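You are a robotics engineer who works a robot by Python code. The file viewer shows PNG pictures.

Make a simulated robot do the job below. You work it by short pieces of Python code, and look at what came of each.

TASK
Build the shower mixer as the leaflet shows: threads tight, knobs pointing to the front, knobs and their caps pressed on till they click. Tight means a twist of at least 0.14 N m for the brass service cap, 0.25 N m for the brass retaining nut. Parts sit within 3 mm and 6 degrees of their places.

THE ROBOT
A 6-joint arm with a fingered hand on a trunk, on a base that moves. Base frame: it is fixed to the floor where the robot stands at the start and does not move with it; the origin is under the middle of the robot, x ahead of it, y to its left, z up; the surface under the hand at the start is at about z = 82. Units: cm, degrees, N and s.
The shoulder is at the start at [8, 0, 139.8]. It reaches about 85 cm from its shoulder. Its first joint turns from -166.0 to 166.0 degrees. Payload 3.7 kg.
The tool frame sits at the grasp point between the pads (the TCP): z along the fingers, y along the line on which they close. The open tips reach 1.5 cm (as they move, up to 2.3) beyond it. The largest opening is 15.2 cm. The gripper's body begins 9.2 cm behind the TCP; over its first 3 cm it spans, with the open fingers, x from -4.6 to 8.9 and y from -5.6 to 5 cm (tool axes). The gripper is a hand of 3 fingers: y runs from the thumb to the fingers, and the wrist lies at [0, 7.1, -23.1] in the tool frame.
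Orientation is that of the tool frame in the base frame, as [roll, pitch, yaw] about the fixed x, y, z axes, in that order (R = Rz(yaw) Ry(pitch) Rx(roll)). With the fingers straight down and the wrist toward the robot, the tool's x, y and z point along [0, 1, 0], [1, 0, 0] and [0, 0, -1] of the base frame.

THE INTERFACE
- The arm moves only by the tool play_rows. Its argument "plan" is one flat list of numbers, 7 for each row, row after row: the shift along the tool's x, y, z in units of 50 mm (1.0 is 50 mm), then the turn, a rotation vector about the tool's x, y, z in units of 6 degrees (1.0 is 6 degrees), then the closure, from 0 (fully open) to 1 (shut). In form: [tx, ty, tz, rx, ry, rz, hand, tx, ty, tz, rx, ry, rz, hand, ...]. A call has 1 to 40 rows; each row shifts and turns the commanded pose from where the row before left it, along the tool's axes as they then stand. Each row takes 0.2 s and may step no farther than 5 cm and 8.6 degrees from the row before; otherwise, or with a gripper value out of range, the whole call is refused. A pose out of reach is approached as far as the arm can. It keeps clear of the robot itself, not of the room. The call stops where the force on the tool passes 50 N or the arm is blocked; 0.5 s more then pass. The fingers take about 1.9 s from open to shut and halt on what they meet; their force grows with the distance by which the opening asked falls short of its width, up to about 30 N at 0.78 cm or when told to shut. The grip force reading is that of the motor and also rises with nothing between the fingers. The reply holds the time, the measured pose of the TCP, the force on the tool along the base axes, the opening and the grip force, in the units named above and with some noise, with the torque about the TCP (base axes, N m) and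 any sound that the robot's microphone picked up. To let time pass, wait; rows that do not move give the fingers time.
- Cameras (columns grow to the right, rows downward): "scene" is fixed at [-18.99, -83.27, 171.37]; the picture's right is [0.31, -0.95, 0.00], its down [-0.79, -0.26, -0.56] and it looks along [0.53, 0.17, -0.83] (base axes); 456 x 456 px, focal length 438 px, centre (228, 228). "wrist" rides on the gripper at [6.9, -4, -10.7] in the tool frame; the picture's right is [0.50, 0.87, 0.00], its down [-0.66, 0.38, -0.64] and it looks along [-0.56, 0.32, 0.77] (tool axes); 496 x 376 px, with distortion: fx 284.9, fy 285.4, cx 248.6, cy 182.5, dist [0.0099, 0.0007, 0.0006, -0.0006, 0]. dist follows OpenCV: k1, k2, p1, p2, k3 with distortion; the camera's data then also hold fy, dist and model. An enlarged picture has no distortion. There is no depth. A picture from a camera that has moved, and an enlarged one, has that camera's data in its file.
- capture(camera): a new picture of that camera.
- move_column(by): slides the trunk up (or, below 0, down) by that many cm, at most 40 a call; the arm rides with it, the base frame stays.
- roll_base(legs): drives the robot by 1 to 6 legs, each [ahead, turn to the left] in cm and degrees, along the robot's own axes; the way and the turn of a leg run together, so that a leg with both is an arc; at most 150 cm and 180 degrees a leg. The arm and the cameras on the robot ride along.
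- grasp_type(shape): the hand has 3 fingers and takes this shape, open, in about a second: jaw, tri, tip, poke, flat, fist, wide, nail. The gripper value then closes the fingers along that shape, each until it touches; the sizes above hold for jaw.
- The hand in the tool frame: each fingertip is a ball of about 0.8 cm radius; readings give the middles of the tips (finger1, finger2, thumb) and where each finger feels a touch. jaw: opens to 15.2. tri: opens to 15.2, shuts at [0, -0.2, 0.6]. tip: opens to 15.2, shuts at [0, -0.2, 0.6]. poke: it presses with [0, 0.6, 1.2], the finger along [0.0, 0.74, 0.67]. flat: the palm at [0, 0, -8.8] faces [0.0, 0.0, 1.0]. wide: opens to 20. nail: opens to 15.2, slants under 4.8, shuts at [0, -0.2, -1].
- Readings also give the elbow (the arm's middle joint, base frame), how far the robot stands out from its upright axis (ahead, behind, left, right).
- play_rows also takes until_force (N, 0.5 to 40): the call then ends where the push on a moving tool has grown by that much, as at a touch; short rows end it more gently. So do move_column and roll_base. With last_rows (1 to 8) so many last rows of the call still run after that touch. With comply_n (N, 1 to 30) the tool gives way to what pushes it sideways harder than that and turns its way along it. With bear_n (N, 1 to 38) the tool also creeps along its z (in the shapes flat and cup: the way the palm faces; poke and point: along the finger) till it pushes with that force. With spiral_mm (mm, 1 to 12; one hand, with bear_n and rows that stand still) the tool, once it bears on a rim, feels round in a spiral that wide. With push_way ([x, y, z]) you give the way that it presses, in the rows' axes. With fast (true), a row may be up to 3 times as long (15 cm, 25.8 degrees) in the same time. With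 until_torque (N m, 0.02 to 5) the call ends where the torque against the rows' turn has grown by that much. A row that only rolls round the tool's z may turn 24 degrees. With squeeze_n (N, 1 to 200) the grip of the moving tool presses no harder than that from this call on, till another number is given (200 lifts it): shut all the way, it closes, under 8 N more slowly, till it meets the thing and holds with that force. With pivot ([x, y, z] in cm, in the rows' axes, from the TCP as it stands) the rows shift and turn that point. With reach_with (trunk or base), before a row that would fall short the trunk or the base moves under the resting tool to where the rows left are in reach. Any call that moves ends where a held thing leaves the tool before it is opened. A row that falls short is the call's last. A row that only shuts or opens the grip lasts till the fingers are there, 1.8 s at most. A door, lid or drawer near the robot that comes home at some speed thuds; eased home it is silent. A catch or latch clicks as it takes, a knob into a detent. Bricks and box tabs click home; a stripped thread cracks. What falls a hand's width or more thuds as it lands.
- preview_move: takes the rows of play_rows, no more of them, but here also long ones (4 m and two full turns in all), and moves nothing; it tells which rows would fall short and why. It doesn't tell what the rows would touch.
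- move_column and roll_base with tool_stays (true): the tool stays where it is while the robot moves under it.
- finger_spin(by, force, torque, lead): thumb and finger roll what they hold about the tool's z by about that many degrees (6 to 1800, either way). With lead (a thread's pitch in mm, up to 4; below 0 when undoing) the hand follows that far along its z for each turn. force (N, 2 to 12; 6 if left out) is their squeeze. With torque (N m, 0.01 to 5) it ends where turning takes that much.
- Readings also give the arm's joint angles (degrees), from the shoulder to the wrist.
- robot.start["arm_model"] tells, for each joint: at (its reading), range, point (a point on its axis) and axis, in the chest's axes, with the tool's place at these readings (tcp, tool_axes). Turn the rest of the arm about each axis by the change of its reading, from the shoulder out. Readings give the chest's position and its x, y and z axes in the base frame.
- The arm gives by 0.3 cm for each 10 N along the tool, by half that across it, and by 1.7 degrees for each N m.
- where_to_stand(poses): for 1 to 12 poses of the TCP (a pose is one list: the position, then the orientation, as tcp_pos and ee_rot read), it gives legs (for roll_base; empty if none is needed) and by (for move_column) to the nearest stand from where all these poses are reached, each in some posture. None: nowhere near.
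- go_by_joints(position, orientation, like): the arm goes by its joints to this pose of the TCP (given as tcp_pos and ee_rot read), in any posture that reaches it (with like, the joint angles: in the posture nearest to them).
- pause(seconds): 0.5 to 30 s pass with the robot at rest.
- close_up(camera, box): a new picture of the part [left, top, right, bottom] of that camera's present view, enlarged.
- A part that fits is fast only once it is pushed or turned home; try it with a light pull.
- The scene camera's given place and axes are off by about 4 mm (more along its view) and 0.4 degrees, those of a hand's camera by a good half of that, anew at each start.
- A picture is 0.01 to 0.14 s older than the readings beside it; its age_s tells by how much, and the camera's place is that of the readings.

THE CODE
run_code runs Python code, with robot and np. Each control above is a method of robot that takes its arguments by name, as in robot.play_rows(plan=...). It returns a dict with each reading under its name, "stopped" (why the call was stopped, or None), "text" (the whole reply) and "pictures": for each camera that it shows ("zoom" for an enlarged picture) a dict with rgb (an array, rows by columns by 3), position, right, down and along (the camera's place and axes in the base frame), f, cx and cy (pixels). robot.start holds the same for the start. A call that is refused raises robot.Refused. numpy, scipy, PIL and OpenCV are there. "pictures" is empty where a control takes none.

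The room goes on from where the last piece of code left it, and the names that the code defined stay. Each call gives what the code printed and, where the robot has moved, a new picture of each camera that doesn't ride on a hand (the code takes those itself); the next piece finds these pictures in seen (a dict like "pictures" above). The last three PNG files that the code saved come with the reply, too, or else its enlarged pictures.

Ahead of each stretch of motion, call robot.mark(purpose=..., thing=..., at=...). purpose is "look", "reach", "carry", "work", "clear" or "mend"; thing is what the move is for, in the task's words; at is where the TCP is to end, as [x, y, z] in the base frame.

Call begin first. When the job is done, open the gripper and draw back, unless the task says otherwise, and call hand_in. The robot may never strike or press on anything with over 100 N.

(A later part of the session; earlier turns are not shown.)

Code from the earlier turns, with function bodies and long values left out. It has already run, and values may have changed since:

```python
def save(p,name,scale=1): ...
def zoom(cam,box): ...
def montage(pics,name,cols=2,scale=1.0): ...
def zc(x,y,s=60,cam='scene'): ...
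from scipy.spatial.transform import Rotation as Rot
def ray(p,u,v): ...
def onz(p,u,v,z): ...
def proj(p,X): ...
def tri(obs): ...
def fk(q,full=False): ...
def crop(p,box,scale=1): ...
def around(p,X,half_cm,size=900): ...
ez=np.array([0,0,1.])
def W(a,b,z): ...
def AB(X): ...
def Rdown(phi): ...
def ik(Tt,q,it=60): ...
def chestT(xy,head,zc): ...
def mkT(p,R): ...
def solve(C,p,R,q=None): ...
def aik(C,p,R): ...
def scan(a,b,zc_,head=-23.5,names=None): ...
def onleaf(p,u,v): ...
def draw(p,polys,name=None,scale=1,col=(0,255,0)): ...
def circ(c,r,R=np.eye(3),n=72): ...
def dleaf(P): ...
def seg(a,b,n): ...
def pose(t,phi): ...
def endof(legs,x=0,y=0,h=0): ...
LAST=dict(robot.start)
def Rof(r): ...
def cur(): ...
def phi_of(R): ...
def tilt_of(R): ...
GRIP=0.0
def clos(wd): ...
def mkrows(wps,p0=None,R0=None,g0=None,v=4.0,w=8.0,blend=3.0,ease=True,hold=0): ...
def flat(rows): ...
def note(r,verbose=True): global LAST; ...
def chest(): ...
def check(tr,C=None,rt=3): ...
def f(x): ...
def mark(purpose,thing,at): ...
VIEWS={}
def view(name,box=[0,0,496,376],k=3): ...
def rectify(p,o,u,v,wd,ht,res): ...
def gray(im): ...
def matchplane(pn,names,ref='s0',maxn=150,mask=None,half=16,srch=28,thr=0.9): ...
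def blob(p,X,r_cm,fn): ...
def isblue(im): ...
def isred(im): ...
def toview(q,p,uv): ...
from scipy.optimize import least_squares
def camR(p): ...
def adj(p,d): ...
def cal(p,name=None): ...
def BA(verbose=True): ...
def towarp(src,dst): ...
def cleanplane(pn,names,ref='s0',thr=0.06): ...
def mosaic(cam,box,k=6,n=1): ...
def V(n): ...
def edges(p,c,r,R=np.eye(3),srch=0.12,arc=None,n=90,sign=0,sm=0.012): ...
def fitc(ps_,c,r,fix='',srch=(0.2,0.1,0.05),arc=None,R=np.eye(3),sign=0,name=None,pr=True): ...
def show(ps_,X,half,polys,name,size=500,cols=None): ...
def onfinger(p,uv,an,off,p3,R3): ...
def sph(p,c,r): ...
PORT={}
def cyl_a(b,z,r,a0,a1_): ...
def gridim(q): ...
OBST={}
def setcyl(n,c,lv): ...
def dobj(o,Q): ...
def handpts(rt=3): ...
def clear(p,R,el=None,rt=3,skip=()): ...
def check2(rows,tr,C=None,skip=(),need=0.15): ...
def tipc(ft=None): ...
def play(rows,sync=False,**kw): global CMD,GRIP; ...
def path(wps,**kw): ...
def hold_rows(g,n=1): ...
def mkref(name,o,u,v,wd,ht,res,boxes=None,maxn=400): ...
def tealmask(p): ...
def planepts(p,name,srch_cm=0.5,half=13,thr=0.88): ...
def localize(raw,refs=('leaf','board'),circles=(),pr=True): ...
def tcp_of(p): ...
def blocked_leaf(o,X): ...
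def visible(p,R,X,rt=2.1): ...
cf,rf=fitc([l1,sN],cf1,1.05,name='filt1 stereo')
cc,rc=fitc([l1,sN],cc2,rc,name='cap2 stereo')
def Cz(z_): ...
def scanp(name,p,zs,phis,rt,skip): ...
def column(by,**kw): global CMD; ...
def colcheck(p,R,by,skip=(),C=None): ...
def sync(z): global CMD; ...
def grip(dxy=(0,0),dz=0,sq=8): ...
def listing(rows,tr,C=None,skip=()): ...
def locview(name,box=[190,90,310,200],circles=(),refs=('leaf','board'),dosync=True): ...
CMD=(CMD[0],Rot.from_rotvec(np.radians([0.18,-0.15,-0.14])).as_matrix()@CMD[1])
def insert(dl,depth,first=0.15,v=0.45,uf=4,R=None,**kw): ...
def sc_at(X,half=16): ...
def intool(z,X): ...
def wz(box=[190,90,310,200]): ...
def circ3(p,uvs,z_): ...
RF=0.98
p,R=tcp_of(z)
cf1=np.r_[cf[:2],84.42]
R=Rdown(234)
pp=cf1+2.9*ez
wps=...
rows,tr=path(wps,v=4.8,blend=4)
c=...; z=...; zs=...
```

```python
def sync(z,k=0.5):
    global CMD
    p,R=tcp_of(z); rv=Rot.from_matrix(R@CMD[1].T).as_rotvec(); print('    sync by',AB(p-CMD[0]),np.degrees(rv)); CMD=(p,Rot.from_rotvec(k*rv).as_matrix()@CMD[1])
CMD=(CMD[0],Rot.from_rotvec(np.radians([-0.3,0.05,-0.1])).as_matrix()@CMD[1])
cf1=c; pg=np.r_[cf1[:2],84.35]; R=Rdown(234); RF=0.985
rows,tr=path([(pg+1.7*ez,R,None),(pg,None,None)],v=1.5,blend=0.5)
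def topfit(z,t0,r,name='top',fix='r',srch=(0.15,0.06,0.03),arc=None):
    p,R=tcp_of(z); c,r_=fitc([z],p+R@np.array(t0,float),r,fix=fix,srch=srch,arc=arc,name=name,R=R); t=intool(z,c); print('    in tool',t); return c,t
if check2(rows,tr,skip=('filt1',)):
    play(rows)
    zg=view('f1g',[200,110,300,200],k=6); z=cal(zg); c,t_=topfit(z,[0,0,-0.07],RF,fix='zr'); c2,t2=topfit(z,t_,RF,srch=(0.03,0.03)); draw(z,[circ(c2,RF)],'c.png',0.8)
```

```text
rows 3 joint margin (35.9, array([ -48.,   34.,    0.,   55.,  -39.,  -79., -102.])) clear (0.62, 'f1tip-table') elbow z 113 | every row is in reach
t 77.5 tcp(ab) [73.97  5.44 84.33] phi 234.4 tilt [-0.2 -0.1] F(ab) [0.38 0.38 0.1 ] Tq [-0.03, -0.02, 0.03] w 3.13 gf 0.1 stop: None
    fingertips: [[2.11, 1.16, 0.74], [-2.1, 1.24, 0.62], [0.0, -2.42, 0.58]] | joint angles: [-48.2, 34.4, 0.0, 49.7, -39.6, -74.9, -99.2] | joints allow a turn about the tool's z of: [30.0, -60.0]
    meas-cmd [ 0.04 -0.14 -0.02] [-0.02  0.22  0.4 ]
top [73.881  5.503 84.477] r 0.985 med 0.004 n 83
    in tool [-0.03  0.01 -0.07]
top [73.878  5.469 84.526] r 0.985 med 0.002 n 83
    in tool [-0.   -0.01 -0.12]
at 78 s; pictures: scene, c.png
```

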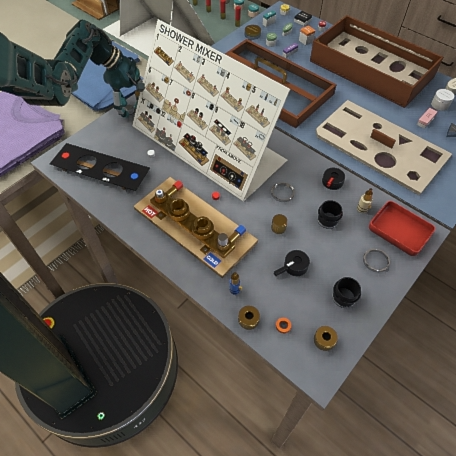

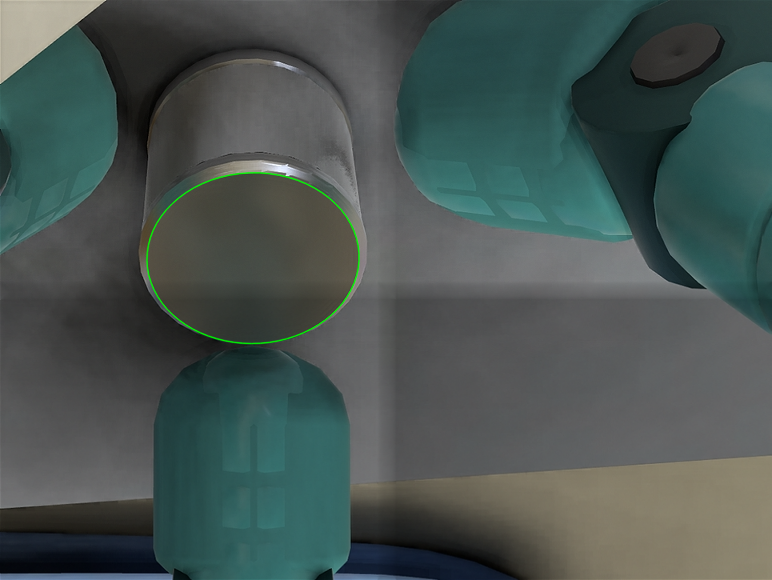

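```python
cb0,_=fitc([z],c2-1.95*ez,1.085,fix='xyr',arc=[(-40,40)],name='foot ring',srch=(0.06,0.03)); HFOOT=c2[2]-cb0[2]; print('ring below top',HFOOT)
zs=sc_at(PORT['hot']+ez); hv,_=fitc([zs],np.r_[PORT['hot'][:2],87.92],0.447,fix='zr',name='hot valve (scene)')
grip()
zg=view('f1g2',[200,110,300,200],k=6); z=cal(zg); c,tf=topfit(z,t2,RF,srch=(0.06,0.03,0.03))
cb,_=fitc([z],c-HFOOT*ez,1.085,fix='zr',arc=[(-35,35)],name='foot ring',srch=(0.05,0.03)); print(intool(z,cb))
draw(z,[circ(c,RF),circ(cb,1.085)],'b.png',0.6)
HELD=1.7; del OBST['filt1']
Rc=Rdown(218); ph=np.r_[PORT['hot'][:2],87.92+0.8+(tf[2]+2.25)]-Rc@np.r_[tf[:2],0]
wps=[(CMD[0]+2.2*ez,None,None),(W(69,6.3,88.3),None,None),(W(62,-3,91),None,None),(ph+W(0.3,2,1.6),Rc,None),(ph,Rc,None)]
rows,tr=path(wps,v=4.5,blend=3,hold=1)
mark('carry','second filter',ph-1.9*ez)
if check2(rows,tr,need=0.8):
    play(rows)
    z,f_=locview('h3',circles=[])
    c,tf=topfit(z,tf,RF,srch=(0.04,0.03))
    cb,_=fitc([z],c-HFOOT*ez,1.085,fix='zr',arc=[(-35,35)],name='foot ring',srch=(0.05,0.03)); print(intool(z,cb))
    draw(z,[circ(PORT['hot']-0.06*ez,1.335),circ(c,RF),circ(cb,1.085),circ(hv-0.17*ez,0.78),circ(hv,0.447)],'c.png',1)
```

```text
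foot ring [73.878  5.469 82.629] r 1.085 med 0.001 n 18
ring below top 1.896187278360415
hot valve (scene) [ 55.682 -27.032  87.92 ] r 0.447 med 0.004 n 90
t 78.6 tcp(ab) [73.92  5.42 84.3 ] phi 234.2 tilt [-0.14 -0.02] F(ab) [-0.24  0.55  0.5 ] Tq [-0.02, 0.0, -0.01] w 1.74 gf 8.3 stop: None
    mean force: [0.09, -0.04, 0.06] | fingertips: [[1.29, 0.82, 0.56], [-1.45, 0.8, 0.64], [0.01, -1.71, 0.65]] | touch: [[0.81, 0.47, 0.59], [-1.06, 0.59, 0.6], [0.07, -0.98, 0.66]] | joint angles: [-48.3, 34.3, 0.0, 49.8, -39.6, -75.0, -99.2] | joints allow a turn about the tool's z of: [30.0, -60.0]
    meas-cmd [-0.   -0.16 -0.05] [0.04 0.14 0.2 ]
    tips (array([-0.07, -0.08,  0.62]), np.float64(1.6331817666374813))
top [73.88   5.331 84.715] r 0.985 med 0.006 n 51
    in tool [ 0.03 -0.05 -0.29]
foot ring [73.89   5.363 82.819] r 1.085 med 0.001 n 17
[-0.01 -0.04  1.61]
  rows 12 joint margin (15.3, array([ -46.,    4.,    0.,  112.,  -39., -100., -119.])) clear (1.35, 'th-leaflet') elbow z 106 | every row is in reach
t 81.6 tcp(ab) [ 55.79 -26.87  90.86] phi 218.1 tilt [0.24 0.19] F(ab) [-0.5   0.65 -0.5 ] Tq [0.01, 0.02, 0.0] w 1.84 gf 7.6 stop: None
    fingertips: [[1.29, 0.82, 0.56], [-1.45, 0.8, 0.64], [-0.07, -1.57, 0.53]] | touch: [[0.8, 0.48, 0.51], [-1.13, 0.51, 0.52], [0.03, -1.13, 0.52]] | joint angles: [-5.4, -12.8, 0.0, 128.4, -27.8, -86.1, -138.6] | joints allow a turn about the tool's z of: [40.0, -30.0]
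    meas-cmd [0.08 0.12 0.18] [ 0.08 -0.29  0.1 ]
loc d [-0.071 -0.13   0.117 -0.18   0.038  0.079] sd [0.04  0.022 0.024 0.037 0.093 0.044] [(126, 0.004), (36, 0.006)]
    sync by [-0.04 -0.09  0.11] [ 0.17 -0.4   0.16]
top [ 55.687 -27.142  91.13 ] r 0.985 med 0.009 n 49
    in tool [ 0.03 -0.06 -0.35]
foot ring [ 55.664 -27.103  89.234] r 1.085 med 0.005 n 13
[ 0.03 -0.02  1.55]
at 82 s; pictures: scene, b.png, c.png
```

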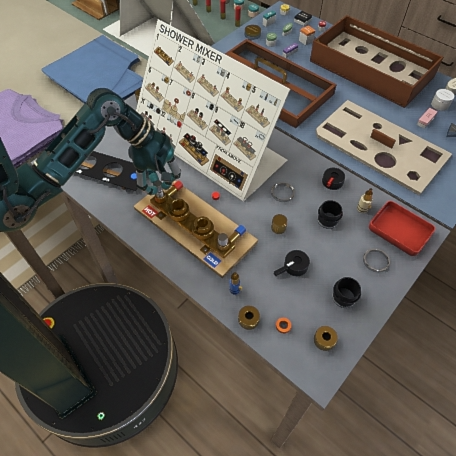

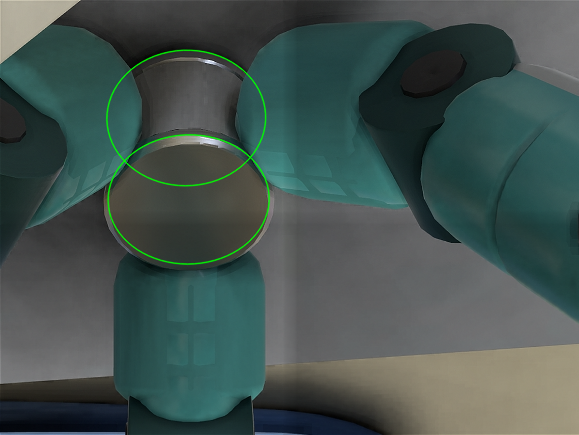

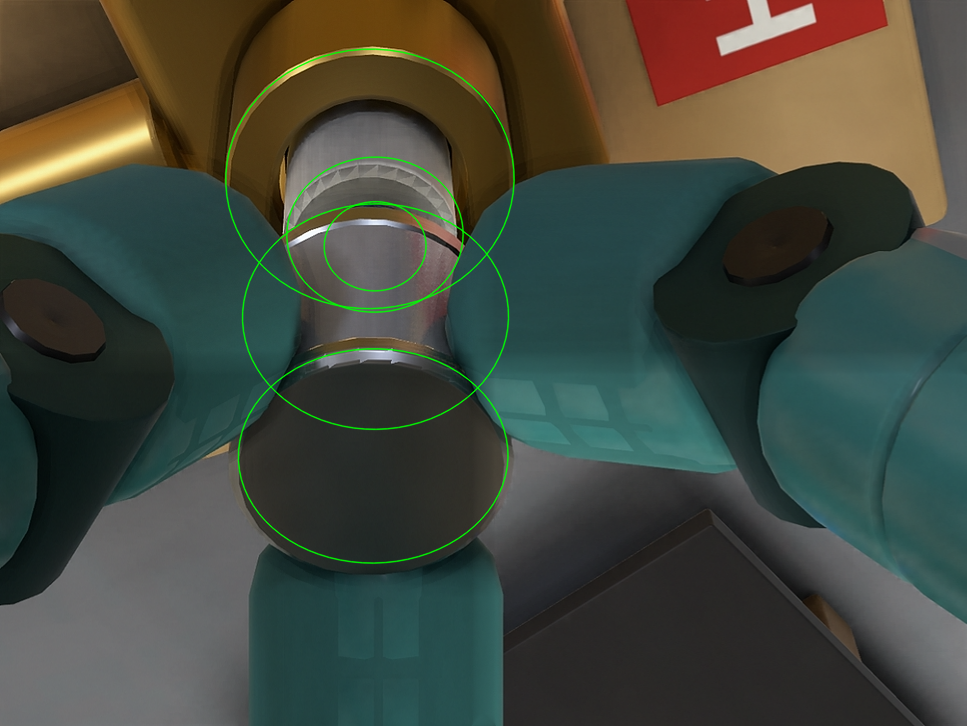

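```python
def fitpts(p,uvs,r,z0,R=np.eye(3)):
    def res(x): return [np.linalg.norm(onz(p,*uv,x[2])[:2]-x[:2])-r for uv in uvs]
    c0,_=circ3(p,uvs,z0); return least_squares(res,c0).x
c=fitpts(z,[(373,362),(375,574),(240,467),(507,467)],RF,91); print(AB(c),intool(z,c))
c,_=fitc([z],c,RF,fix='r',srch=(0.03,0.02),name='top'); tf=intool(z,c); print(tf)
cb,_=fitc([z],c-HFOOT*ez,1.085,fix='zr',arc=[(-35,35)],name='foot ring',srch=(0.04,0.03)); print(intool(z,cb))
vt,_=fitc([z],W(55.72,-27.03,87.76),0.78,fix='zr',arc=[(-70,70)],name='valve edge',srch=(0.05,0.03))
q=around(z,W(55.72,-27.04,89.6),2.2,1100)
draw(q,[circ(PORT['hot']-0.06*ez,1.335),circ(c,RF),circ(cb,1.085),circ(vt,0.78)],'c.png',1)
print(LAST['touch'],tipc(LAST['touch']),tipc())
```

```text
[ 55.73 -27.02  91.12] [-0.08  0.01 -0.33]
top [ 55.711 -27.077  91.195] r 0.985 med 0.002 n 75
[-0.03 -0.02 -0.41]
foot ring [ 55.639 -27.046  89.299] r 1.085 med 0.008 n 12
[0.02 0.04 1.49]
valve edge [ 55.729 -26.99   87.76 ] r 0.780 med 0.005 n 35
[[0.8, 0.48, 0.51], [-1.13, 0.51, 0.52], [0.03, -1.13, 0.52]] (array([-0.17, -0.04,  0.52]), np.float64(1.1052669642198583)) (array([-0.07,  0.01,  0.58]), np.float64(1.584336671563269))
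at 82 s; pictures: c.png
```

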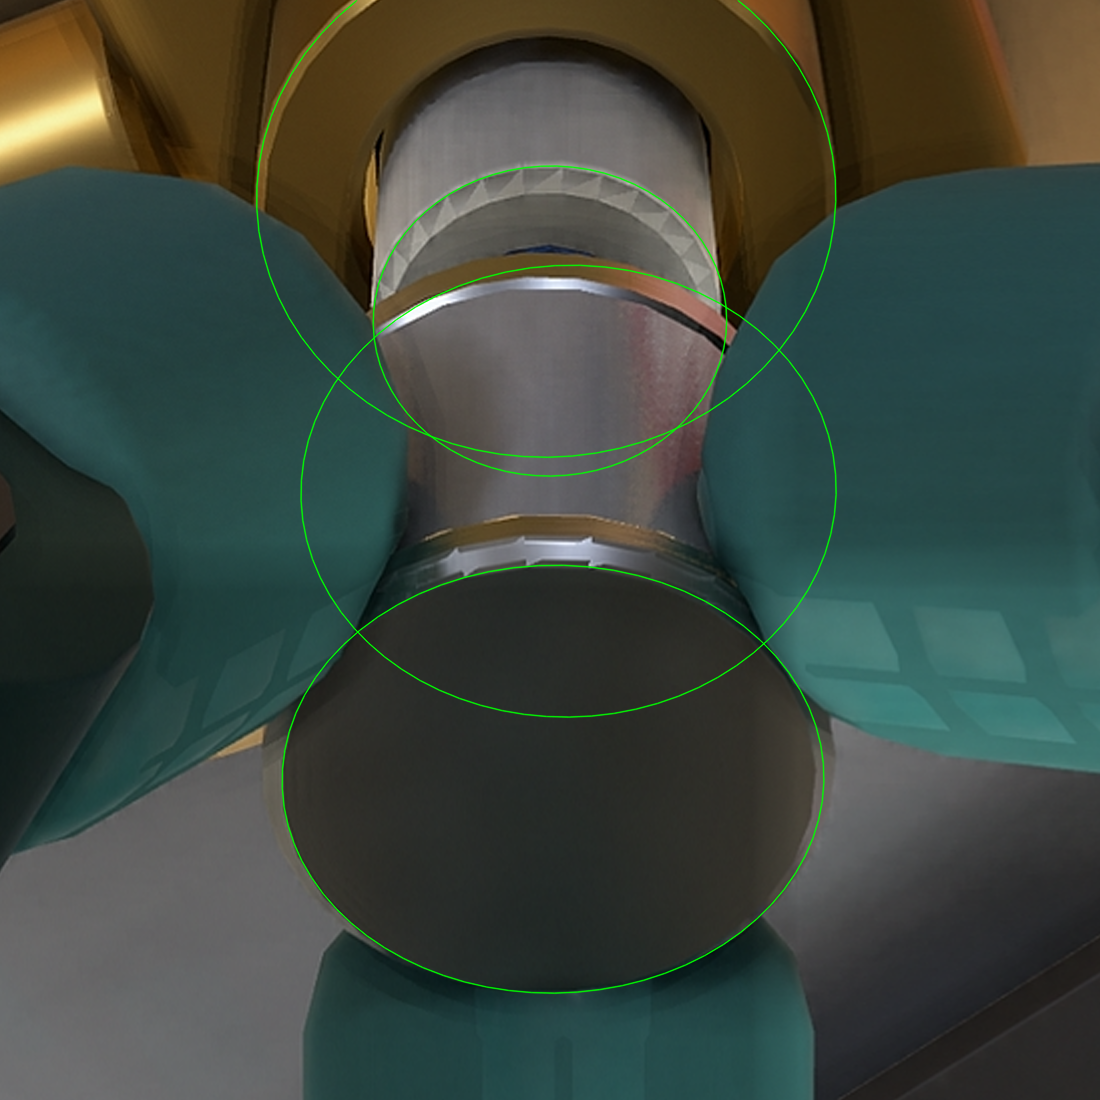

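```python
insert(W(-0.04,0.01,0),2.05,first=0.45,v=0.33,uf=3)
z=wz(); save(z,'c.png',1.5)
```

```text
shift [-0.04  0.01  0.  ] rows 1 5
t 83.5 tcp(ab) [ 55.8  -27.06  88.81] phi 218.1 tilt [0.3  0.11] F(ab) [-0.11  0.5   1.1 ] Tq [0.04, -0.03, 0.0] w 1.87 gf 8.2 stop: stopped in row 6: the force on the tool changed by as much as was asked; the commanded pose now lies on the row's line, as far along as the tool got
    fingertips: [[1.3, 0.73, 0.64], [-1.45, 0.8, 0.64], [-0.07, -1.57, 0.53]] | touch: [[0.84, 0.5, 0.55], [-1.1, 0.5, 0.44], [-0.02, -1.13, 0.54]] | joint angles: [-5.2, -13.7, 0.0, 124.6, -28.0, -81.8, -136.6] | joints allow a turn about the tool's z of: [50.0, -30.0] | stopped in row 6: the force on the tool changed by as much as was asked; the commanded pose now lies on the row's line, as far along as the tool got
    meas-cmd [0.17 0.   0.08] [-0.11 -0.12  0.02]
at 84 s; pictures: scene, c.png
```

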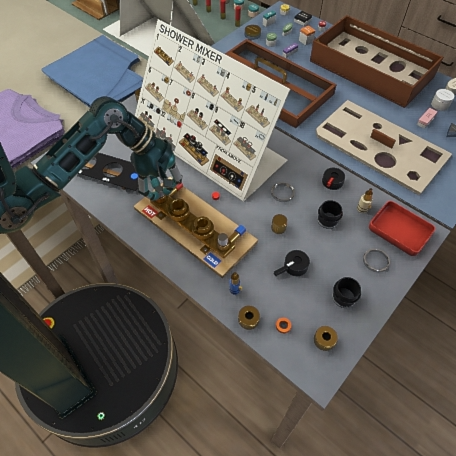

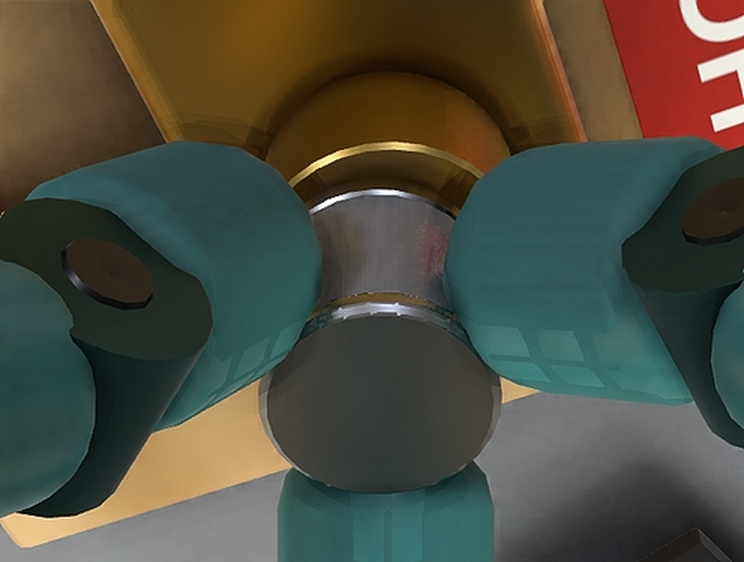

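```python
mark('clear','second filter',CMD[0]+4*ez)
play(hold_rows(clos(3.4))); HELD=None
z,f_=locview('h4'); save(z,'c.png',0.6)
setcyl('hotvalve',PORT['hot'],[(2.3,1.1)])
cc2=np.r_[cc[:2],85.82]; pg=cc2-0.35*ez
for phi in (196,200,204,208): 
    for zc_ in (127,124):
        q,m,el=aik(Cz(zc_),pg,Rdown(phi)); print(phi,zc_,None if q is None else q.round(),round(m),[clear(pg+k*ez,Rdown(phi),el,3.15,('cap2',)) for k in (0,2,3)])
pp=W(75.5,9,102); Rp=Rdown(218)
wps=[(CMD[0]+4.0*ez,None,None),(W(65,-3,98),Rdown(232),clos(4.5)),(pp,Rp,None)]
rows,tr=path(wps,v=4.8,blend=5); listing(rows,tr,skip=('hot','hotvalve')); g_=GRIP; GRIP=clos(4.5); colcheck(pp,Rp,-13.8); GRIP=g_
r2,t2=mkrows([(W(78.8,8.3,88.0),Rdown(205),None),(pg+2.2*ez,Rdown(203),None),(pg,None,None)],pp-13.8*ez,Rp,clos(4.5),v=2,blend=0.7); listing(r2,t2,Cz(125.9),('cap2',))
```

```text
t 84.8 tcp(ab) [ 55.79 -27.06  88.76] phi 218.1 tilt [0.16 0.12] F(ab) [0.14 0.93 0.3 ] Tq [0.03, -0.02, 0.0] w 3.44 gf 0.0 stop: None
    mean force: [-0.18, -0.03, 0.78] | fingertips: [[2.06, 1.22, 0.59], [-2.24, 1.35, 0.59], [0.07, -2.46, 0.58]] | joint angles: [-5.2, -13.7, 0.0, 124.5, -28.0, -81.7, -136.6] | joints allow a turn about the tool's z of: [50.0, -30.0]
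    meas-cmd [-0.01  0.01 -0.05] [0.07 0.12 0.  ]
loc d [ 0.041 -0.042 -0.114 -0.178 -0.012 -0.018] sd [0.046 0.029 0.034 0.054 0.114 0.056] [(92, 0.004), (20, 0.003)]
    sync by [-0.1  -0.16 -0.03] [ 0.1  -0.01  0.06]
196 127 [-45.  62.   0.  23. -38. -98. -72.] 17 [(1.63, 'palm-leaflet'), (1.58, 'palm-leaflet'), (1.58, 'palm-leaflet')]
196 124 [ -45.   60.    0.   35.  -39. -106.  -78.] 9 [(1.63, 'palm-leaflet'), (1.58, 'palm-leaflet'), (1.58, 'palm-leaflet')]
200 127 [-45.  59.   0.  30. -39. -99. -78.] 16 [(1.63, 'palm-leaflet'), (1.58, 'palm-leaflet'), (1.58, 'palm-leaflet')]
200 124 [ -45.   58.    0.   39.  -40. -105.  -83.] 10 [(1.63, 'palm-leaflet'), (1.58, 'palm-leaflet'), (1.58, 'palm-leaflet')]
204 127 [-46.  56.   0.  36. -40. -99. -83.] 16 [(1.32, 'cam-leaflet'), (1.58, 'palm-leaflet'), (1.58, 'palm-leaflet')]
204 124 [ -46.   56.    0.   43.  -41. -104.  -87.] 11 [(1.32, 'cam-leaflet'), (1.58, 'palm-leaflet'), (1.58, 'palm-leaflet')]
208 127 [-46.  54.   0.  40. -40. -98. -87.] 17 [(0.87, 'cam-leaflet'), (1.58, 'palm-leaflet'), (1.58, 'palm-leaflet')]
208 124 [ -46.   54.    0.   46.  -41. -103.  -92.] 12 [(0.87, 'cam-leaflet'), (1.58, 'palm-leaflet'), (1.58, 'palm-leaflet')]
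[ 55.7  -27.22  90.19] 218 m 20 [ 127.  -84. -138.] (2.01, 'thtip-L')
[ 56.2  -25.91  93.04] 219 m 15 [ 132.  -91. -139.] (4.91, 'thtip-L')
[ 57.78 -21.8   93.95] 221 m 16 [ 131.  -97. -135.] (7.46, 'thtip-hotpipe')
[ 59.37 -17.67  94.84] 224 m 13 [ 128. -102. -132.] (9.33, 'f1tip-plate')
[ 60.95 -13.55  95.73] 226 m 10 [ 125. -105. -130.] (10.22, 'f1tip-plate')
[62.54 -9.42 96.62] 228 m 8 [ 120. -107. -128.] (10.24, 'thtip-leaflet')
[64.21 -5.35 97.52] 231 m 7 [ 115. -108. -127.] (9.09, 'thtip-leaflet')
[66.41 -1.62 98.51] 230 m 6 [ 107. -109. -124.] (7.65, 'thtip-leaflet')
[69.16  1.76 99.59] 226 m 5 [  96. -110. -118.] (5.93, 'thtip-leaflet')
[ 72.04   5.05 100.68] 223 m 6 [  83. -109. -112.] (4.53, 'thtip-leaflet')
[ 74.6    7.97 101.66] 219 m 7 [  69. -108. -105.] (4.21, 'th-leaflet')
[ 75.5   9.  102. ] 218 m 8 [  63. -107. -102.] (4.43, 'th-leaflet')
  column (1.03, 'thtip-cap2')
[76.03  8.89 88.17] 216 m 8 [  61. -107. -100.] (1.87, 'f2tip-shirt')
[77.54  8.57 88.08] 210 m 9 [  52. -106.  -93.] (1.95, 'f2tip-shirt')
[78.98  7.89 87.93] 205 m 10 [  43. -105.  -87.] (2.25, 'f2tip-shirt')
[79.63  6.57 87.45] 203 m 11 [  42. -104.  -86.] (1.69, 'palm-leaflet')
[79.68  6.46 86.01] 203 m 13 [  39. -102.  -84.] (1.6, 'palm-leaflet')
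[79.68  6.46 85.47] 203 m 14 [  38. -101.  -84.] (1.43, 'cam-leaflet')
at 85 s; pictures: scene, c.png
```

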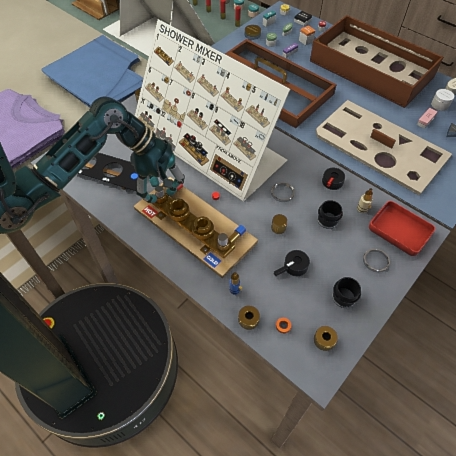

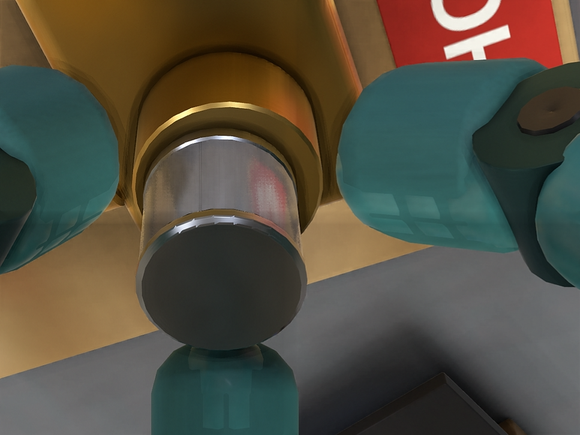

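```python
X=tri([(cal(VIEWS['l1']),790/0.6,240/0.6),(cal(VIEWS['l2']),804/0.7,503/0.7)]); print('shirt corner',AB(X[0]),X[1])
mark('reach','brass service cap',pg)
if X[0][2]<85.5 and check2(rows,tr,skip=('hot','hotvalve'),need=1):
    play(rows); column(-13.6)
    m=view('k2',[100,20,350,220],k=4); z=cal(m); sync(z)
    c,r_=fitc([z],cc2,1.73,fix='z',name='cap2',srch=(0.25,0.1,0.04)); draw(z,[circ(c,r_)],'a.png',0.7)
```

```text
shirt corner [68.98 17.53 80.33] [0.10640411014381215, 0.10640411014382152]
  rows 12 joint margin (5.1, array([ -48.,   27.,    0.,   96.,  -43., -110., -118.])) clear (2.01, 'thtip-L') elbow z 106 | every row is in reach
t 87.7 tcp(ab) [ 75.57   9.1  101.95] phi 218.0 tilt [-0.32 -0.25] F(ab) [-0.15  0.59  1.4 ] Tq [-0.04, 0.0, 0.01] w 4.53 gf 0.1 stop: None
    fingertips: [[2.63, 1.51, 0.6], [-2.52, 1.45, 0.58], [-0.03, -3.03, 0.63]] | joint angles: [-50.6, 47.9, 0.0, 61.7, -42.1, -106.5, -101.7] | joints allow a turn about the tool's z of: [20.0, -70.0]
    meas-cmd [ 0.07  0.1  -0.05] [-0.1   0.39 -0.  ]
t 89.8 tcp(ab) [75.52  9.09 88.49] phi 218.0 tilt [-0.32 -0.25] F(ab) [-0.    0.76 -0.4 ] Tq [0.01, -0.01, -0.03] w 4.53 gf 0.0 stop: None
    fingertips: [[2.63, 1.51, 0.6], [-2.52, 1.45, 0.58], [-0.03, -3.03, 0.63]] | joint angles: [-50.5, 47.8, 0.0, 62.1, -42.1, -106.6, -101.8]
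    chest dz -13.59 meas-cmd [0.02 0.09 0.09]
    sync by [-0.06 -0.03  0.11] [-0.15  0.28 -0.01]
cap2 [79.652  6.297 85.82 ] r 1.776 med 0.004 n 50
at 90 s; pictures: scene, a.png
```

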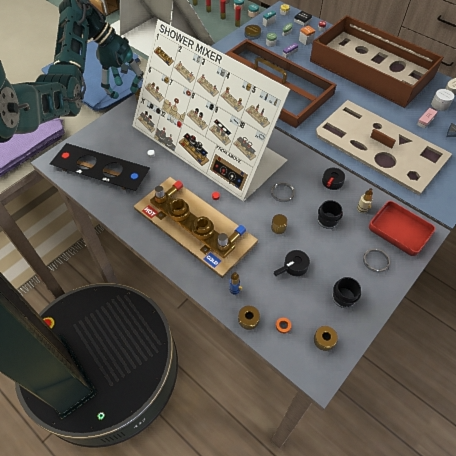

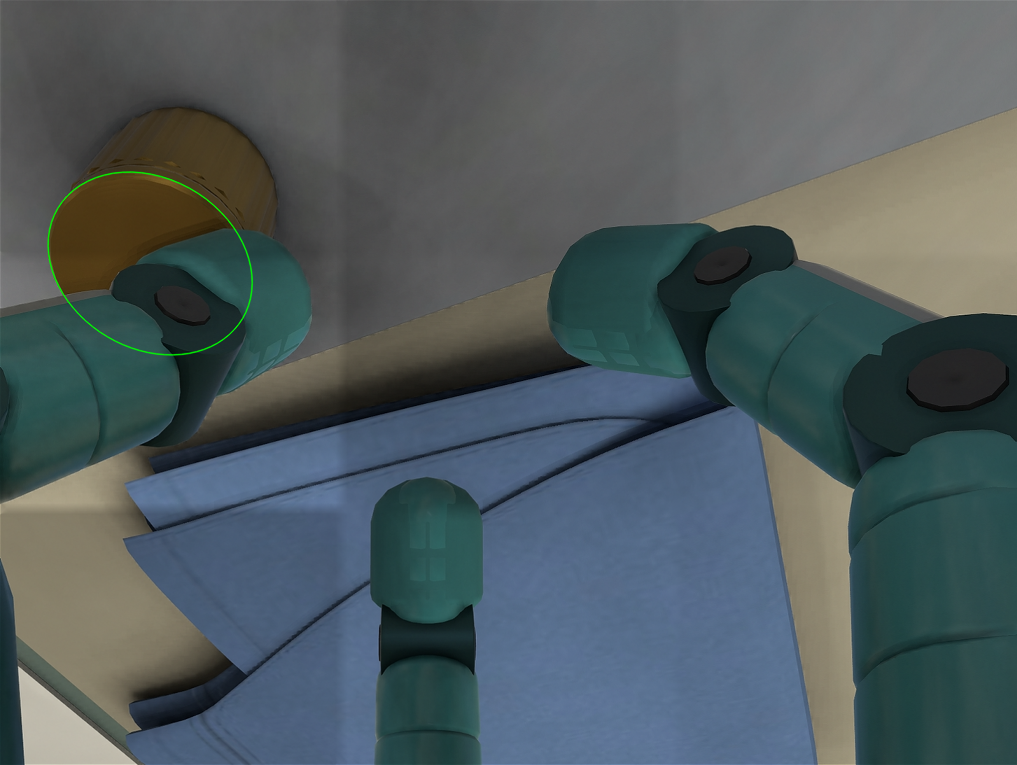

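```python
del OBST['shirt']
cc2=np.r_[(c[:2]*2+cc2[:2])/3,85.82]; pg=cc2-0.35*ez
rows,tr=path([(W(78.8,8.0,88.1),Rdown(205),None),(pg+2.3*ez,Rdown(202),None),(pg,None,None)],v=1.8,blend=0.5)
check2(rows[:-2],tr[:-2])
if check2(rows,tr,skip=('cap2',),need=1):
    play(rows)
    zg=view('k2g',[180,100,320,220],k=6); z=cal(zg); c,t_=topfit(z,[0,0,-0.35],1.73,fix='z'); draw(z,[circ(c,1.73)],'c.png',0.9)
```

```text
rows 4 joint margin (8.1, array([ -50.,   48.,    0.,   61.,  -42., -107., -100.])) clear (0.82, 'thtip-cap2') elbow z 106 | every row is in reach
  rows 6 joint margin (8.1, array([ -50.,   48.,    0.,   61.,  -42., -107., -100.])) clear (1.49, 'palm-leaflet') elbow z 106 | every row is in reach
t 91.6 tcp(ab) [79.68  6.35 85.27] phi 202.1 tilt [0.11 0.26] F(ab) [-0.67  0.8  -0.4 ] Tq [0.01, 0.02, 0.01] w 4.53 gf 0.1 stop: None
    fingertips: [[2.63, 1.51, 0.6], [-2.52, 1.45, 0.58], [-0.03, -3.03, 0.63]] | joint angles: [-45.4, 57.0, 0.0, 35.7, -39.4, -100.2, -81.8] | joints allow a turn about the tool's z of: [10.0, -80.0]
    meas-cmd [ 0.02 -0.   -0.2 ] [ 0.19 -0.2   0.1 ]
top [79.818  6.314 85.662] r 1.800 med 0.005 n 84
    in tool [-0.19 -0.03 -0.35]
at 92 s; pictures: scene, c.png
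```

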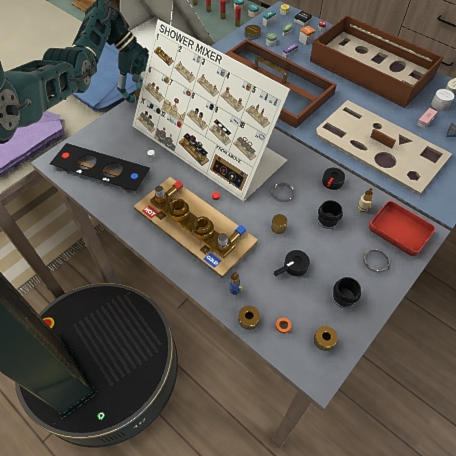

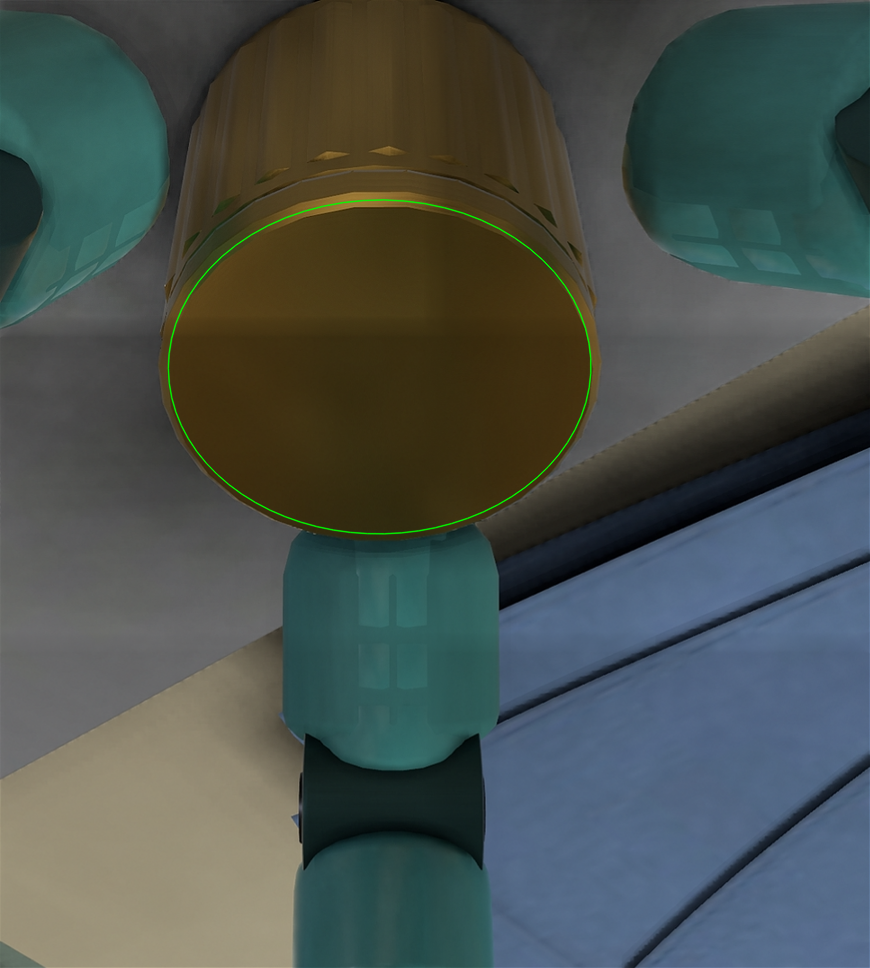

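```python
grip((-0.08,-0.08),sq=12)
zg=view('k2g2',[180,85,320,220],k=6); z=cal(zg); c,tk=topfit(z,[-0.03,0,-0.5],1.8,srch=(0.1,0.05,0.03)); draw(z,[circ(c,1.8),circ(c-3.45*ez,1.8)],'b.png',0.6)
HELD=2.45; del OBST['cap2']
pp=W(75.5,9,88.0); Rp=Rdown(218)
rowsA,trA=path([(CMD[0]+1.0*ez,None,None),(W(78.5,8.0,87.2),Rdown(206),None),(pp,Rp,None)],v=2,blend=0.6); okA=check2(rowsA,trA,need=1); colcheck(pp,Rp,14)
Rc=Rdown(226); ph=np.r_[PORT['hot'][:2],89.1+0.7+3.1]
wps=[(W(65,-3,98.5),Rdown(232),None),(ph+W(0.5,3,1.5),Rc,None),(ph,Rc,None)]
r2,t2=mkrows(wps,pp+14*ez,Rp,v=4.5,blend=4,hold=1); listing(r2,t2,Cz(140.1))
```

```text
t 92.8 tcp(ab) [79.73  6.28 85.27] phi 202.1 tilt [0.11 0.26] F(ab) [-0.12  0.28 -0.1 ] Tq [-0.01, 0.01, 0.0] w 3.42 gf 8.3 stop: None
    fingertips: [[2.01, 1.26, 0.68], [-2.04, 1.19, 0.56], [0.0, -2.51, 0.43]] | touch: [[1.43, 0.94, 0.65], [-1.61, 0.8, 0.56], [0.1, -1.95, 0.47]] | joint angles: [-45.3, 57.3, 0.0, 35.1, -39.4, -99.9, -81.7] | joints allow a turn about the tool's z of: [0.0, -80.0]
    meas-cmd [-0.04 -0.02 -0.2 ] [ 0.19 -0.2   0.1 ]
    tips (array([ 0.01, -0.09,  0.56]), np.float64(2.4166837038631837))
top [79.838  6.274 85.677] r 1.800 med 0.004 n 86
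    in tool [-0.11  0.01 -0.42]
  rows 5 joint margin (8.7, array([ -51.,   47.,    0.,   63.,  -42., -106., -101.])) clear (1.45, 'palm-leaflet') elbow z 106 | every row is in reach
  column (3.03, 'th-leaflet')
[ 74.67   8.05 101.72] 219 m 7 [  68. -108. -104.] (4.3, 'th-leaflet')
[ 72.32   5.36 100.94] 222 m 6 [  82. -109. -111.] (4.73, 'th-leaflet')
[ 69.67   2.33 100.06] 226 m 5 [  94. -110. -117.] (6.13, 'thtip-leaflet')
[67.03 -0.71 99.17] 229 m 5 [ 104. -110. -123.] (7.88, 'thtip-leaflet')
[64.77 -4.   98.35] 232 m 6 [ 113. -109. -127.] (9.36, 'thtip-leaflet')
[63.06 -7.65 97.59] 231 m 7 [ 119. -108. -129.] (10.51, 'thtip-leaflet')
[ 61.5  -11.39  96.86] 230 m 9 [ 124. -106. -131.] (11.36, 'f1tip-plate')
[ 59.94 -15.14  96.14] 229 m 11 [ 129. -104. -134.] (10.64, 'f1tip-plate')
[ 58.37 -18.88  95.41] 227 m 15 [ 132. -100. -137.] (7.65, 'f1tip-hotvalve')
[ 56.81 -22.63  94.68] 226 m 13 [ 134.  -95. -141.] (4.86, 'f1tip-hotvalve')
[ 55.91 -25.9   93.47] 226 m 14 [ 133.  -89. -146.] (3.02, 'thtip-hotvalve')
[ 55.72 -27.04  92.9 ] 226 m 14 [ 133.  -86. -148.] (2.61, 'thtip-hotvalve')
at 93 s; pictures: scene, b.png
```

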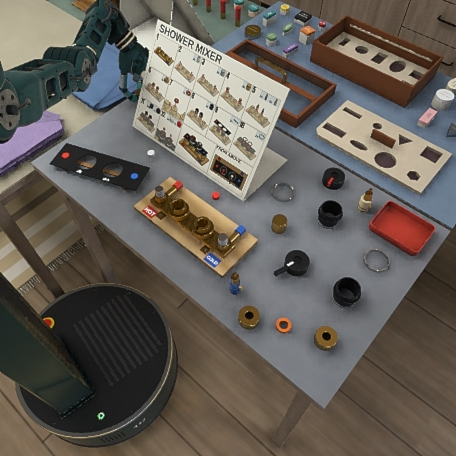

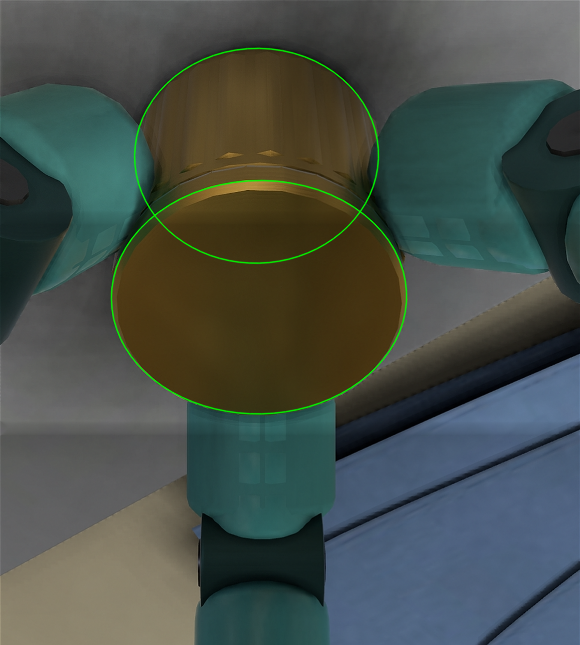

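```python
mark('carry','brass service cap',ph-3.4*ez)
play(rowsA); column(14.5)
ph=np.r_[PORT['hot'][:2],89.1+0.6+3.05]-Rc@np.array([-0.08,0,0])
wps=[(W(65,-3,98.5),Rdown(232),None),(ph+W(0.5,3,1.5),Rc,None),(ph,Rc,None)]
rows,tr=path(wps,v=4.5,blend=4,hold=1)
def capcheck(name,port):
    global tk
    z,f_=locview(name,box=[180,70,320,220])
    c,tk=topfit(z,tk,1.8,srch=(0.06,0.03))
    cb,_=fitc([z],c-3.45*ez,1.8,fix='zr',arc=[(-45,45)],name='foot',srch=(0.08,0.04)); print(intool(z,cb),tipc(),tipc(LAST['touch']))
    draw(z,[circ(PORT[port]-0.06*ez,1.335),circ(np.r_[PORT[port][:2],85.2],1.335),circ(c,1.8),circ(cb,1.8)],'c.png',0.9); return z,c,cb
if check2(rows,tr,need=1):
    play(rows); z,c,cb=capcheck('h5','hot')
```

```text
t 94.1 tcp(ab) [75.69  9.03 87.81] phi 217.9 tilt [0.08 0.06] F(ab) [-0.06 -0.35 -0.3 ] Tq [0.02, 0.01, -0.01] w 3.32 gf 8.3 stop: None
    fingertips: [[2.01, 1.26, 0.68], [-2.02, 1.19, 0.53], [-0.02, -2.4, 0.59]] | touch: [[1.6, 0.94, 0.66], [-1.59, 0.8, 0.58], [0.13, -1.89, 0.53]] | joint angles: [-50.4, 47.2, 0.0, 62.0, -41.9, -105.9, -101.1] | joints allow a turn about the tool's z of: [20.0, -70.0]
    meas-cmd [ 0.19  0.03 -0.19] [ 0.02 -0.1  -0.1 ]
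t 96.5 tcp(ab) [ 75.6    9.23 102.31] phi 218.3 tilt [-0.14  0.02] F(ab) [-0.16  1.13 -0.6 ] Tq [0.0, 0.0, 0.01] w 3.29 gf 8.3 stop: None
    fingertips: [[2.01, 1.26, 0.68], [-2.06, 1.16, 0.55], [-0.02, -2.4, 0.59]] | touch: [[1.51, 0.96, 0.66], [-1.68, 0.82, 0.65], [0.14, -1.91, 0.63]] | joint angles: [-50.5, 47.2, 0.0, 62.0, -41.8, -105.7, -101.4]
    chest dz 14.43 meas-cmd [ 0.1   0.23 -0.19]
  rows 12 joint margin (5.5, array([ -49.,   29.,    0.,   93.,  -43., -110., -117.])) clear (2.44, 'f2tip-hotvalve') elbow z 106 | every row is in reach
t 99.6 tcp(ab) [ 55.72 -27.    92.57] phi 226.0 tilt [-0.28 -0.  ] F(ab) [0.33 0.25 0.1 ] Tq [0.0, 0.0, 0.01] w 3.29 gf 8.0 stop: None
    fingertips: [[2.01, 1.26, 0.68], [-2.06, 1.16, 0.55], [-0.04, -2.32, 0.48]] | touch: [[1.46, 1.06, 0.58], [-1.65, 0.81, 0.6], [0.06, -1.83, 0.54]] | joint angles: [-3.6, -13.1, 0.0, 130.5, -23.0, -84.2, -147.5] | joints allow a turn about the tool's z of: [50.0, -20.0]
    meas-cmd [ 0.05  0.1  -0.18] [ 0.11  0.26 -0.  ]
loc d [ 0.022 -0.06  -0.008 -0.241 -0.021 -0.036] sd [0.046 0.021 0.025 0.035 0.1   0.045] [(122, 0.004), (36, 0.005)]
    sync by [ 0.06 -0.07 -0.19] [0.01 0.06 0.02]
top [ 55.786 -27.042  92.956] r 1.800 med 0.003 n 88
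    in tool [-0.13  0.04 -0.39]
foot [ 55.797 -27.062  89.506] r 1.800 med 0.003 n 22
[-0.13  0.02  3.06] (array([0.  , 0.03, 0.57]), np.float64(2.3521856190304784)) (array([-0.02, -0.01,  0.57]), np.float64(1.824205725270731))
at 100 s; pictures: scene, c.png
```

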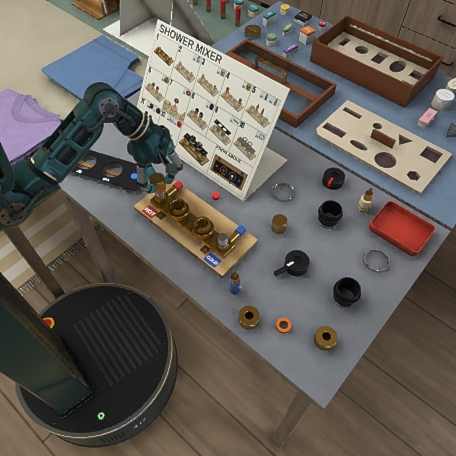

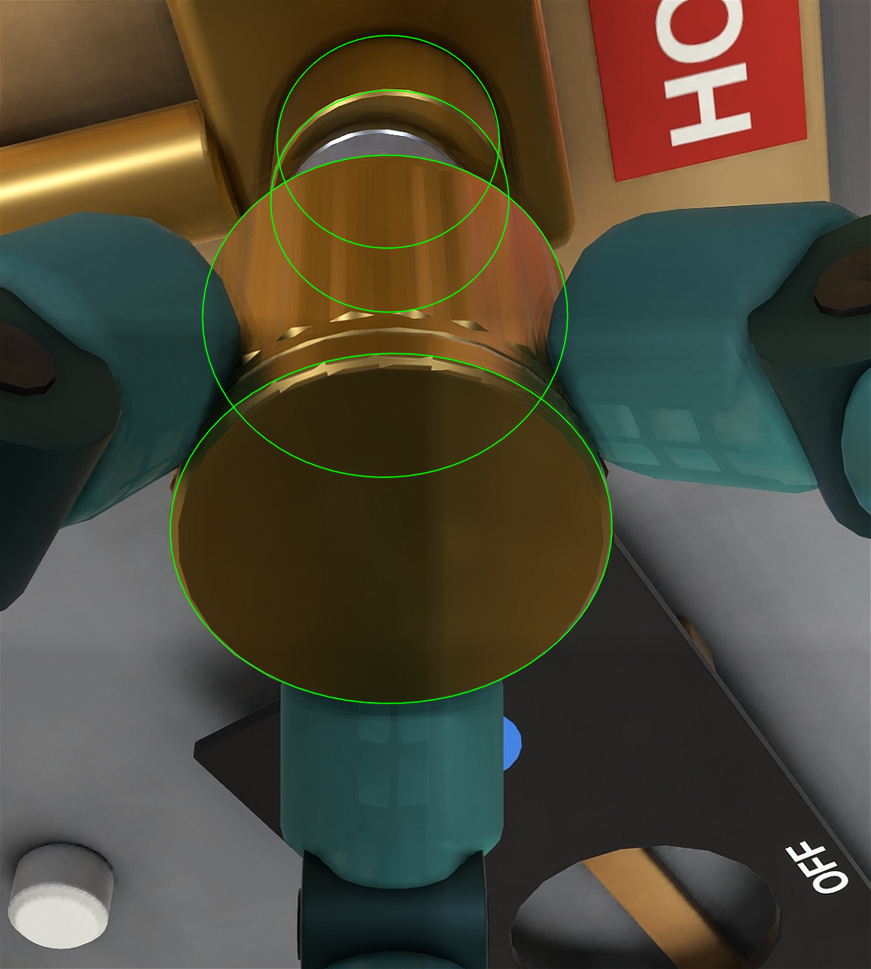

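```python
z_start=CMD[0][2]
insert(W(-0.06,0.04,0),3.7,first=0.2,v=0.35,uf=4)
print('descent',z_start-cur()[0][2])
z=wz([180,70,320,220]); c,t_=topfit(z,tk,1.8,srch=(0.08,0.04)); draw(z,[circ(c,1.8)],'c.png',1.5)
save(sc_at(PORT['hot']+2*ez,20),'a.png',1.5)
```

```text
shift [-0.06  0.04  0.  ] rows 1 10
t 102.3 tcp(ab) [ 55.72 -26.98  89.44] phi 226.0 tilt [-0.21 -0.07] F(ab) [-0.16  1.13  0.8 ] Tq [0.04, 0.0, 0.01] w 3.38 gf 10.3 stop: stopped in row 11: the force on the tool changed by as much as was asked; the commanded pose now lies on the row's line, as far along as the tool got
    fingertips: [[2.01, 1.26, 0.68], [-2.06, 1.16, 0.55], [-0.04, -2.32, 0.48]] | touch: [[1.49, 1.01, 0.55], [-1.61, 0.76, 0.66], [0.12, -1.78, 0.47]] | joint angles: [-3.7, -14.8, 0.0, 124.8, -23.6, -77.5, -144.5] | joints allow a turn about the tool's z of: [60.0, -20.0] | stopped in row 11: the force on the tool changed by as much as was asked; the commanded pose now lies on the row's line, as far along as the tool got
    meas-cmd [0.06 0.15 0.58] [ 0.01  0.19 -0.01]
descent 3.124305238485121
top [ 55.757 -27.044  89.955] r 1.800 med 0.006 n 88
    in tool [-0.15  0.06 -0.42]
at 102 s; pictures: scene, c.png, a.png
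```

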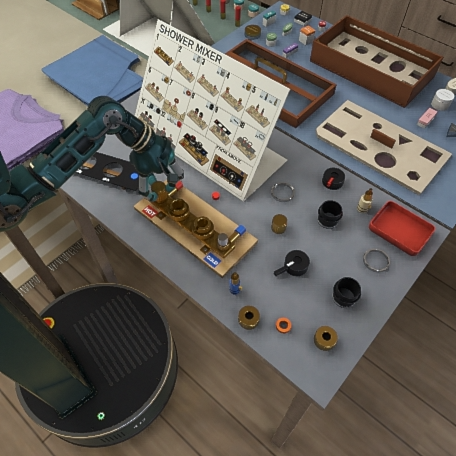

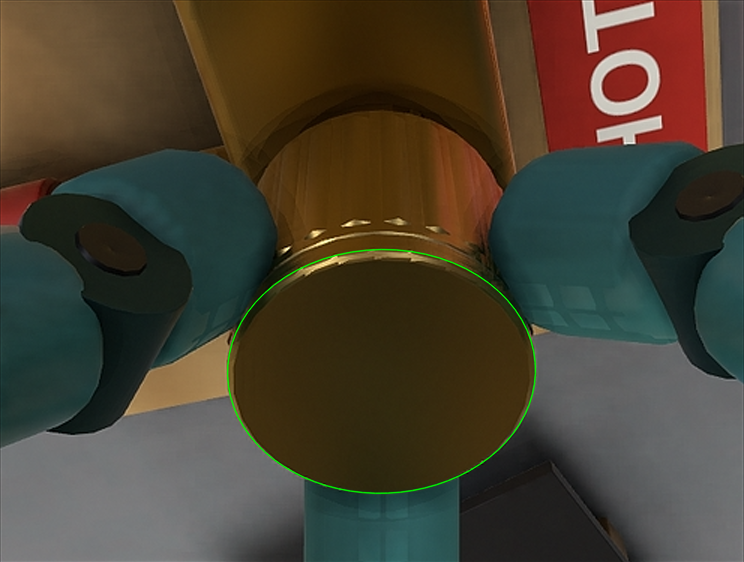

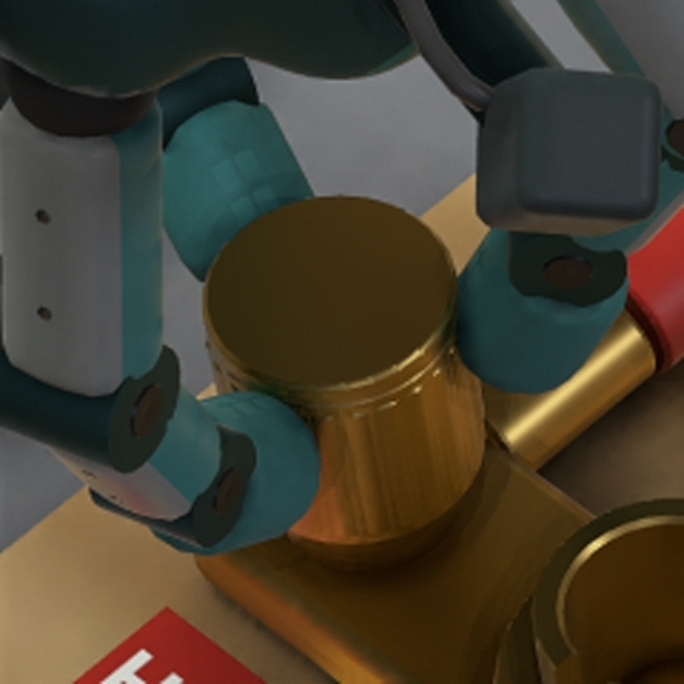

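```python
mark('work','brass service cap',CMD[0]-0.4*ez)
r=robot.finger_spin(by=1080,force=10,torque=0.19,lead=2); note(r); print(r['text'])
CMD=cur()
z,f_=locview('h6',box=[180,70,320,220]); c,t_=topfit(z,tk,1.8,srch=(0.2,0.08,0.04)); draw(z,[circ(c,1.8)],'c.png',0.8)
save(sc_at(PORT['hot']+2*ez,20),'a.png',1.5)
```

```text
t 162.4 tcp(ab) [ 55.66 -27.08  89.12] phi 185.7 tilt [ 1.01 -0.1 ] F(ab) [-0.47  0.34 -0.1 ] Tq [0.03, 0.01, 0.0] w 4.37 gf 0.2 stop: None
    mean force: [0.04, -0.15, 0.16] | fingertips: [[2.56, 1.47, 0.53], [-2.73, 1.49, 0.6], [0.02, -3.15, 0.64]] | joint angles: [-9.8, -8.5, 0.0, 118.5, -40.7, -100.5, -107.2] | fingers rolled: 280.0 | strokes: 9
time: 162.4
tcp_pos: [40.24, -47.03, 89.12]
ee_rot: [-179.8, 1.0, 162.2]
force: [-0.3, 0.5, -0.1]
mean force: [0.04, -0.15, 0.16]
torque: [0.03, 0.01, 0.0]
grip_width: 4.37
grasp_force: 0.2
shape: tip
fingertips: [[2.56, 1.47, 0.53], [-2.73, 1.49, 0.6], [0.02, -3.15, 0.64]]
joint angles: [-9.8, -8.5, 0.0, 118.5, -40.7, -100.5, -107.2]
elbow: [18.54, -29.61, 106.51]
trunk travel left (down, up): [-76.8, 7.2]
robot x, y, heading: [13.41, -25.73, -34.0]
stands out: [39.8, 26.8, 30.4, 30.4]
chest position: [13.39, -25.65, 140.71]
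chest axes: [[0.829, -0.5593, 0.0], [0.5593, 0.829, 0.0], [0.0, 0.0, 1.0]]
fingers rolled: 280.0
strokes: 9
loc d [-0.093 -0.082 -0.077 -0.236  0.075  0.007] sd [0.023 0.034 0.021 0.074 0.056 0.03 ] [(128, 0.004), (36, 0.004)]
    sync by [-0.08 -0.05 -0.01] [-0.02 -0.07 -0.04]
top [ 55.435 -27.218  90.139] r 1.800 med 0.011 n 74
    in tool [ 0.13 -0.07 -1.03]
at 162 s; pictures: scene, c.png, a.png
```

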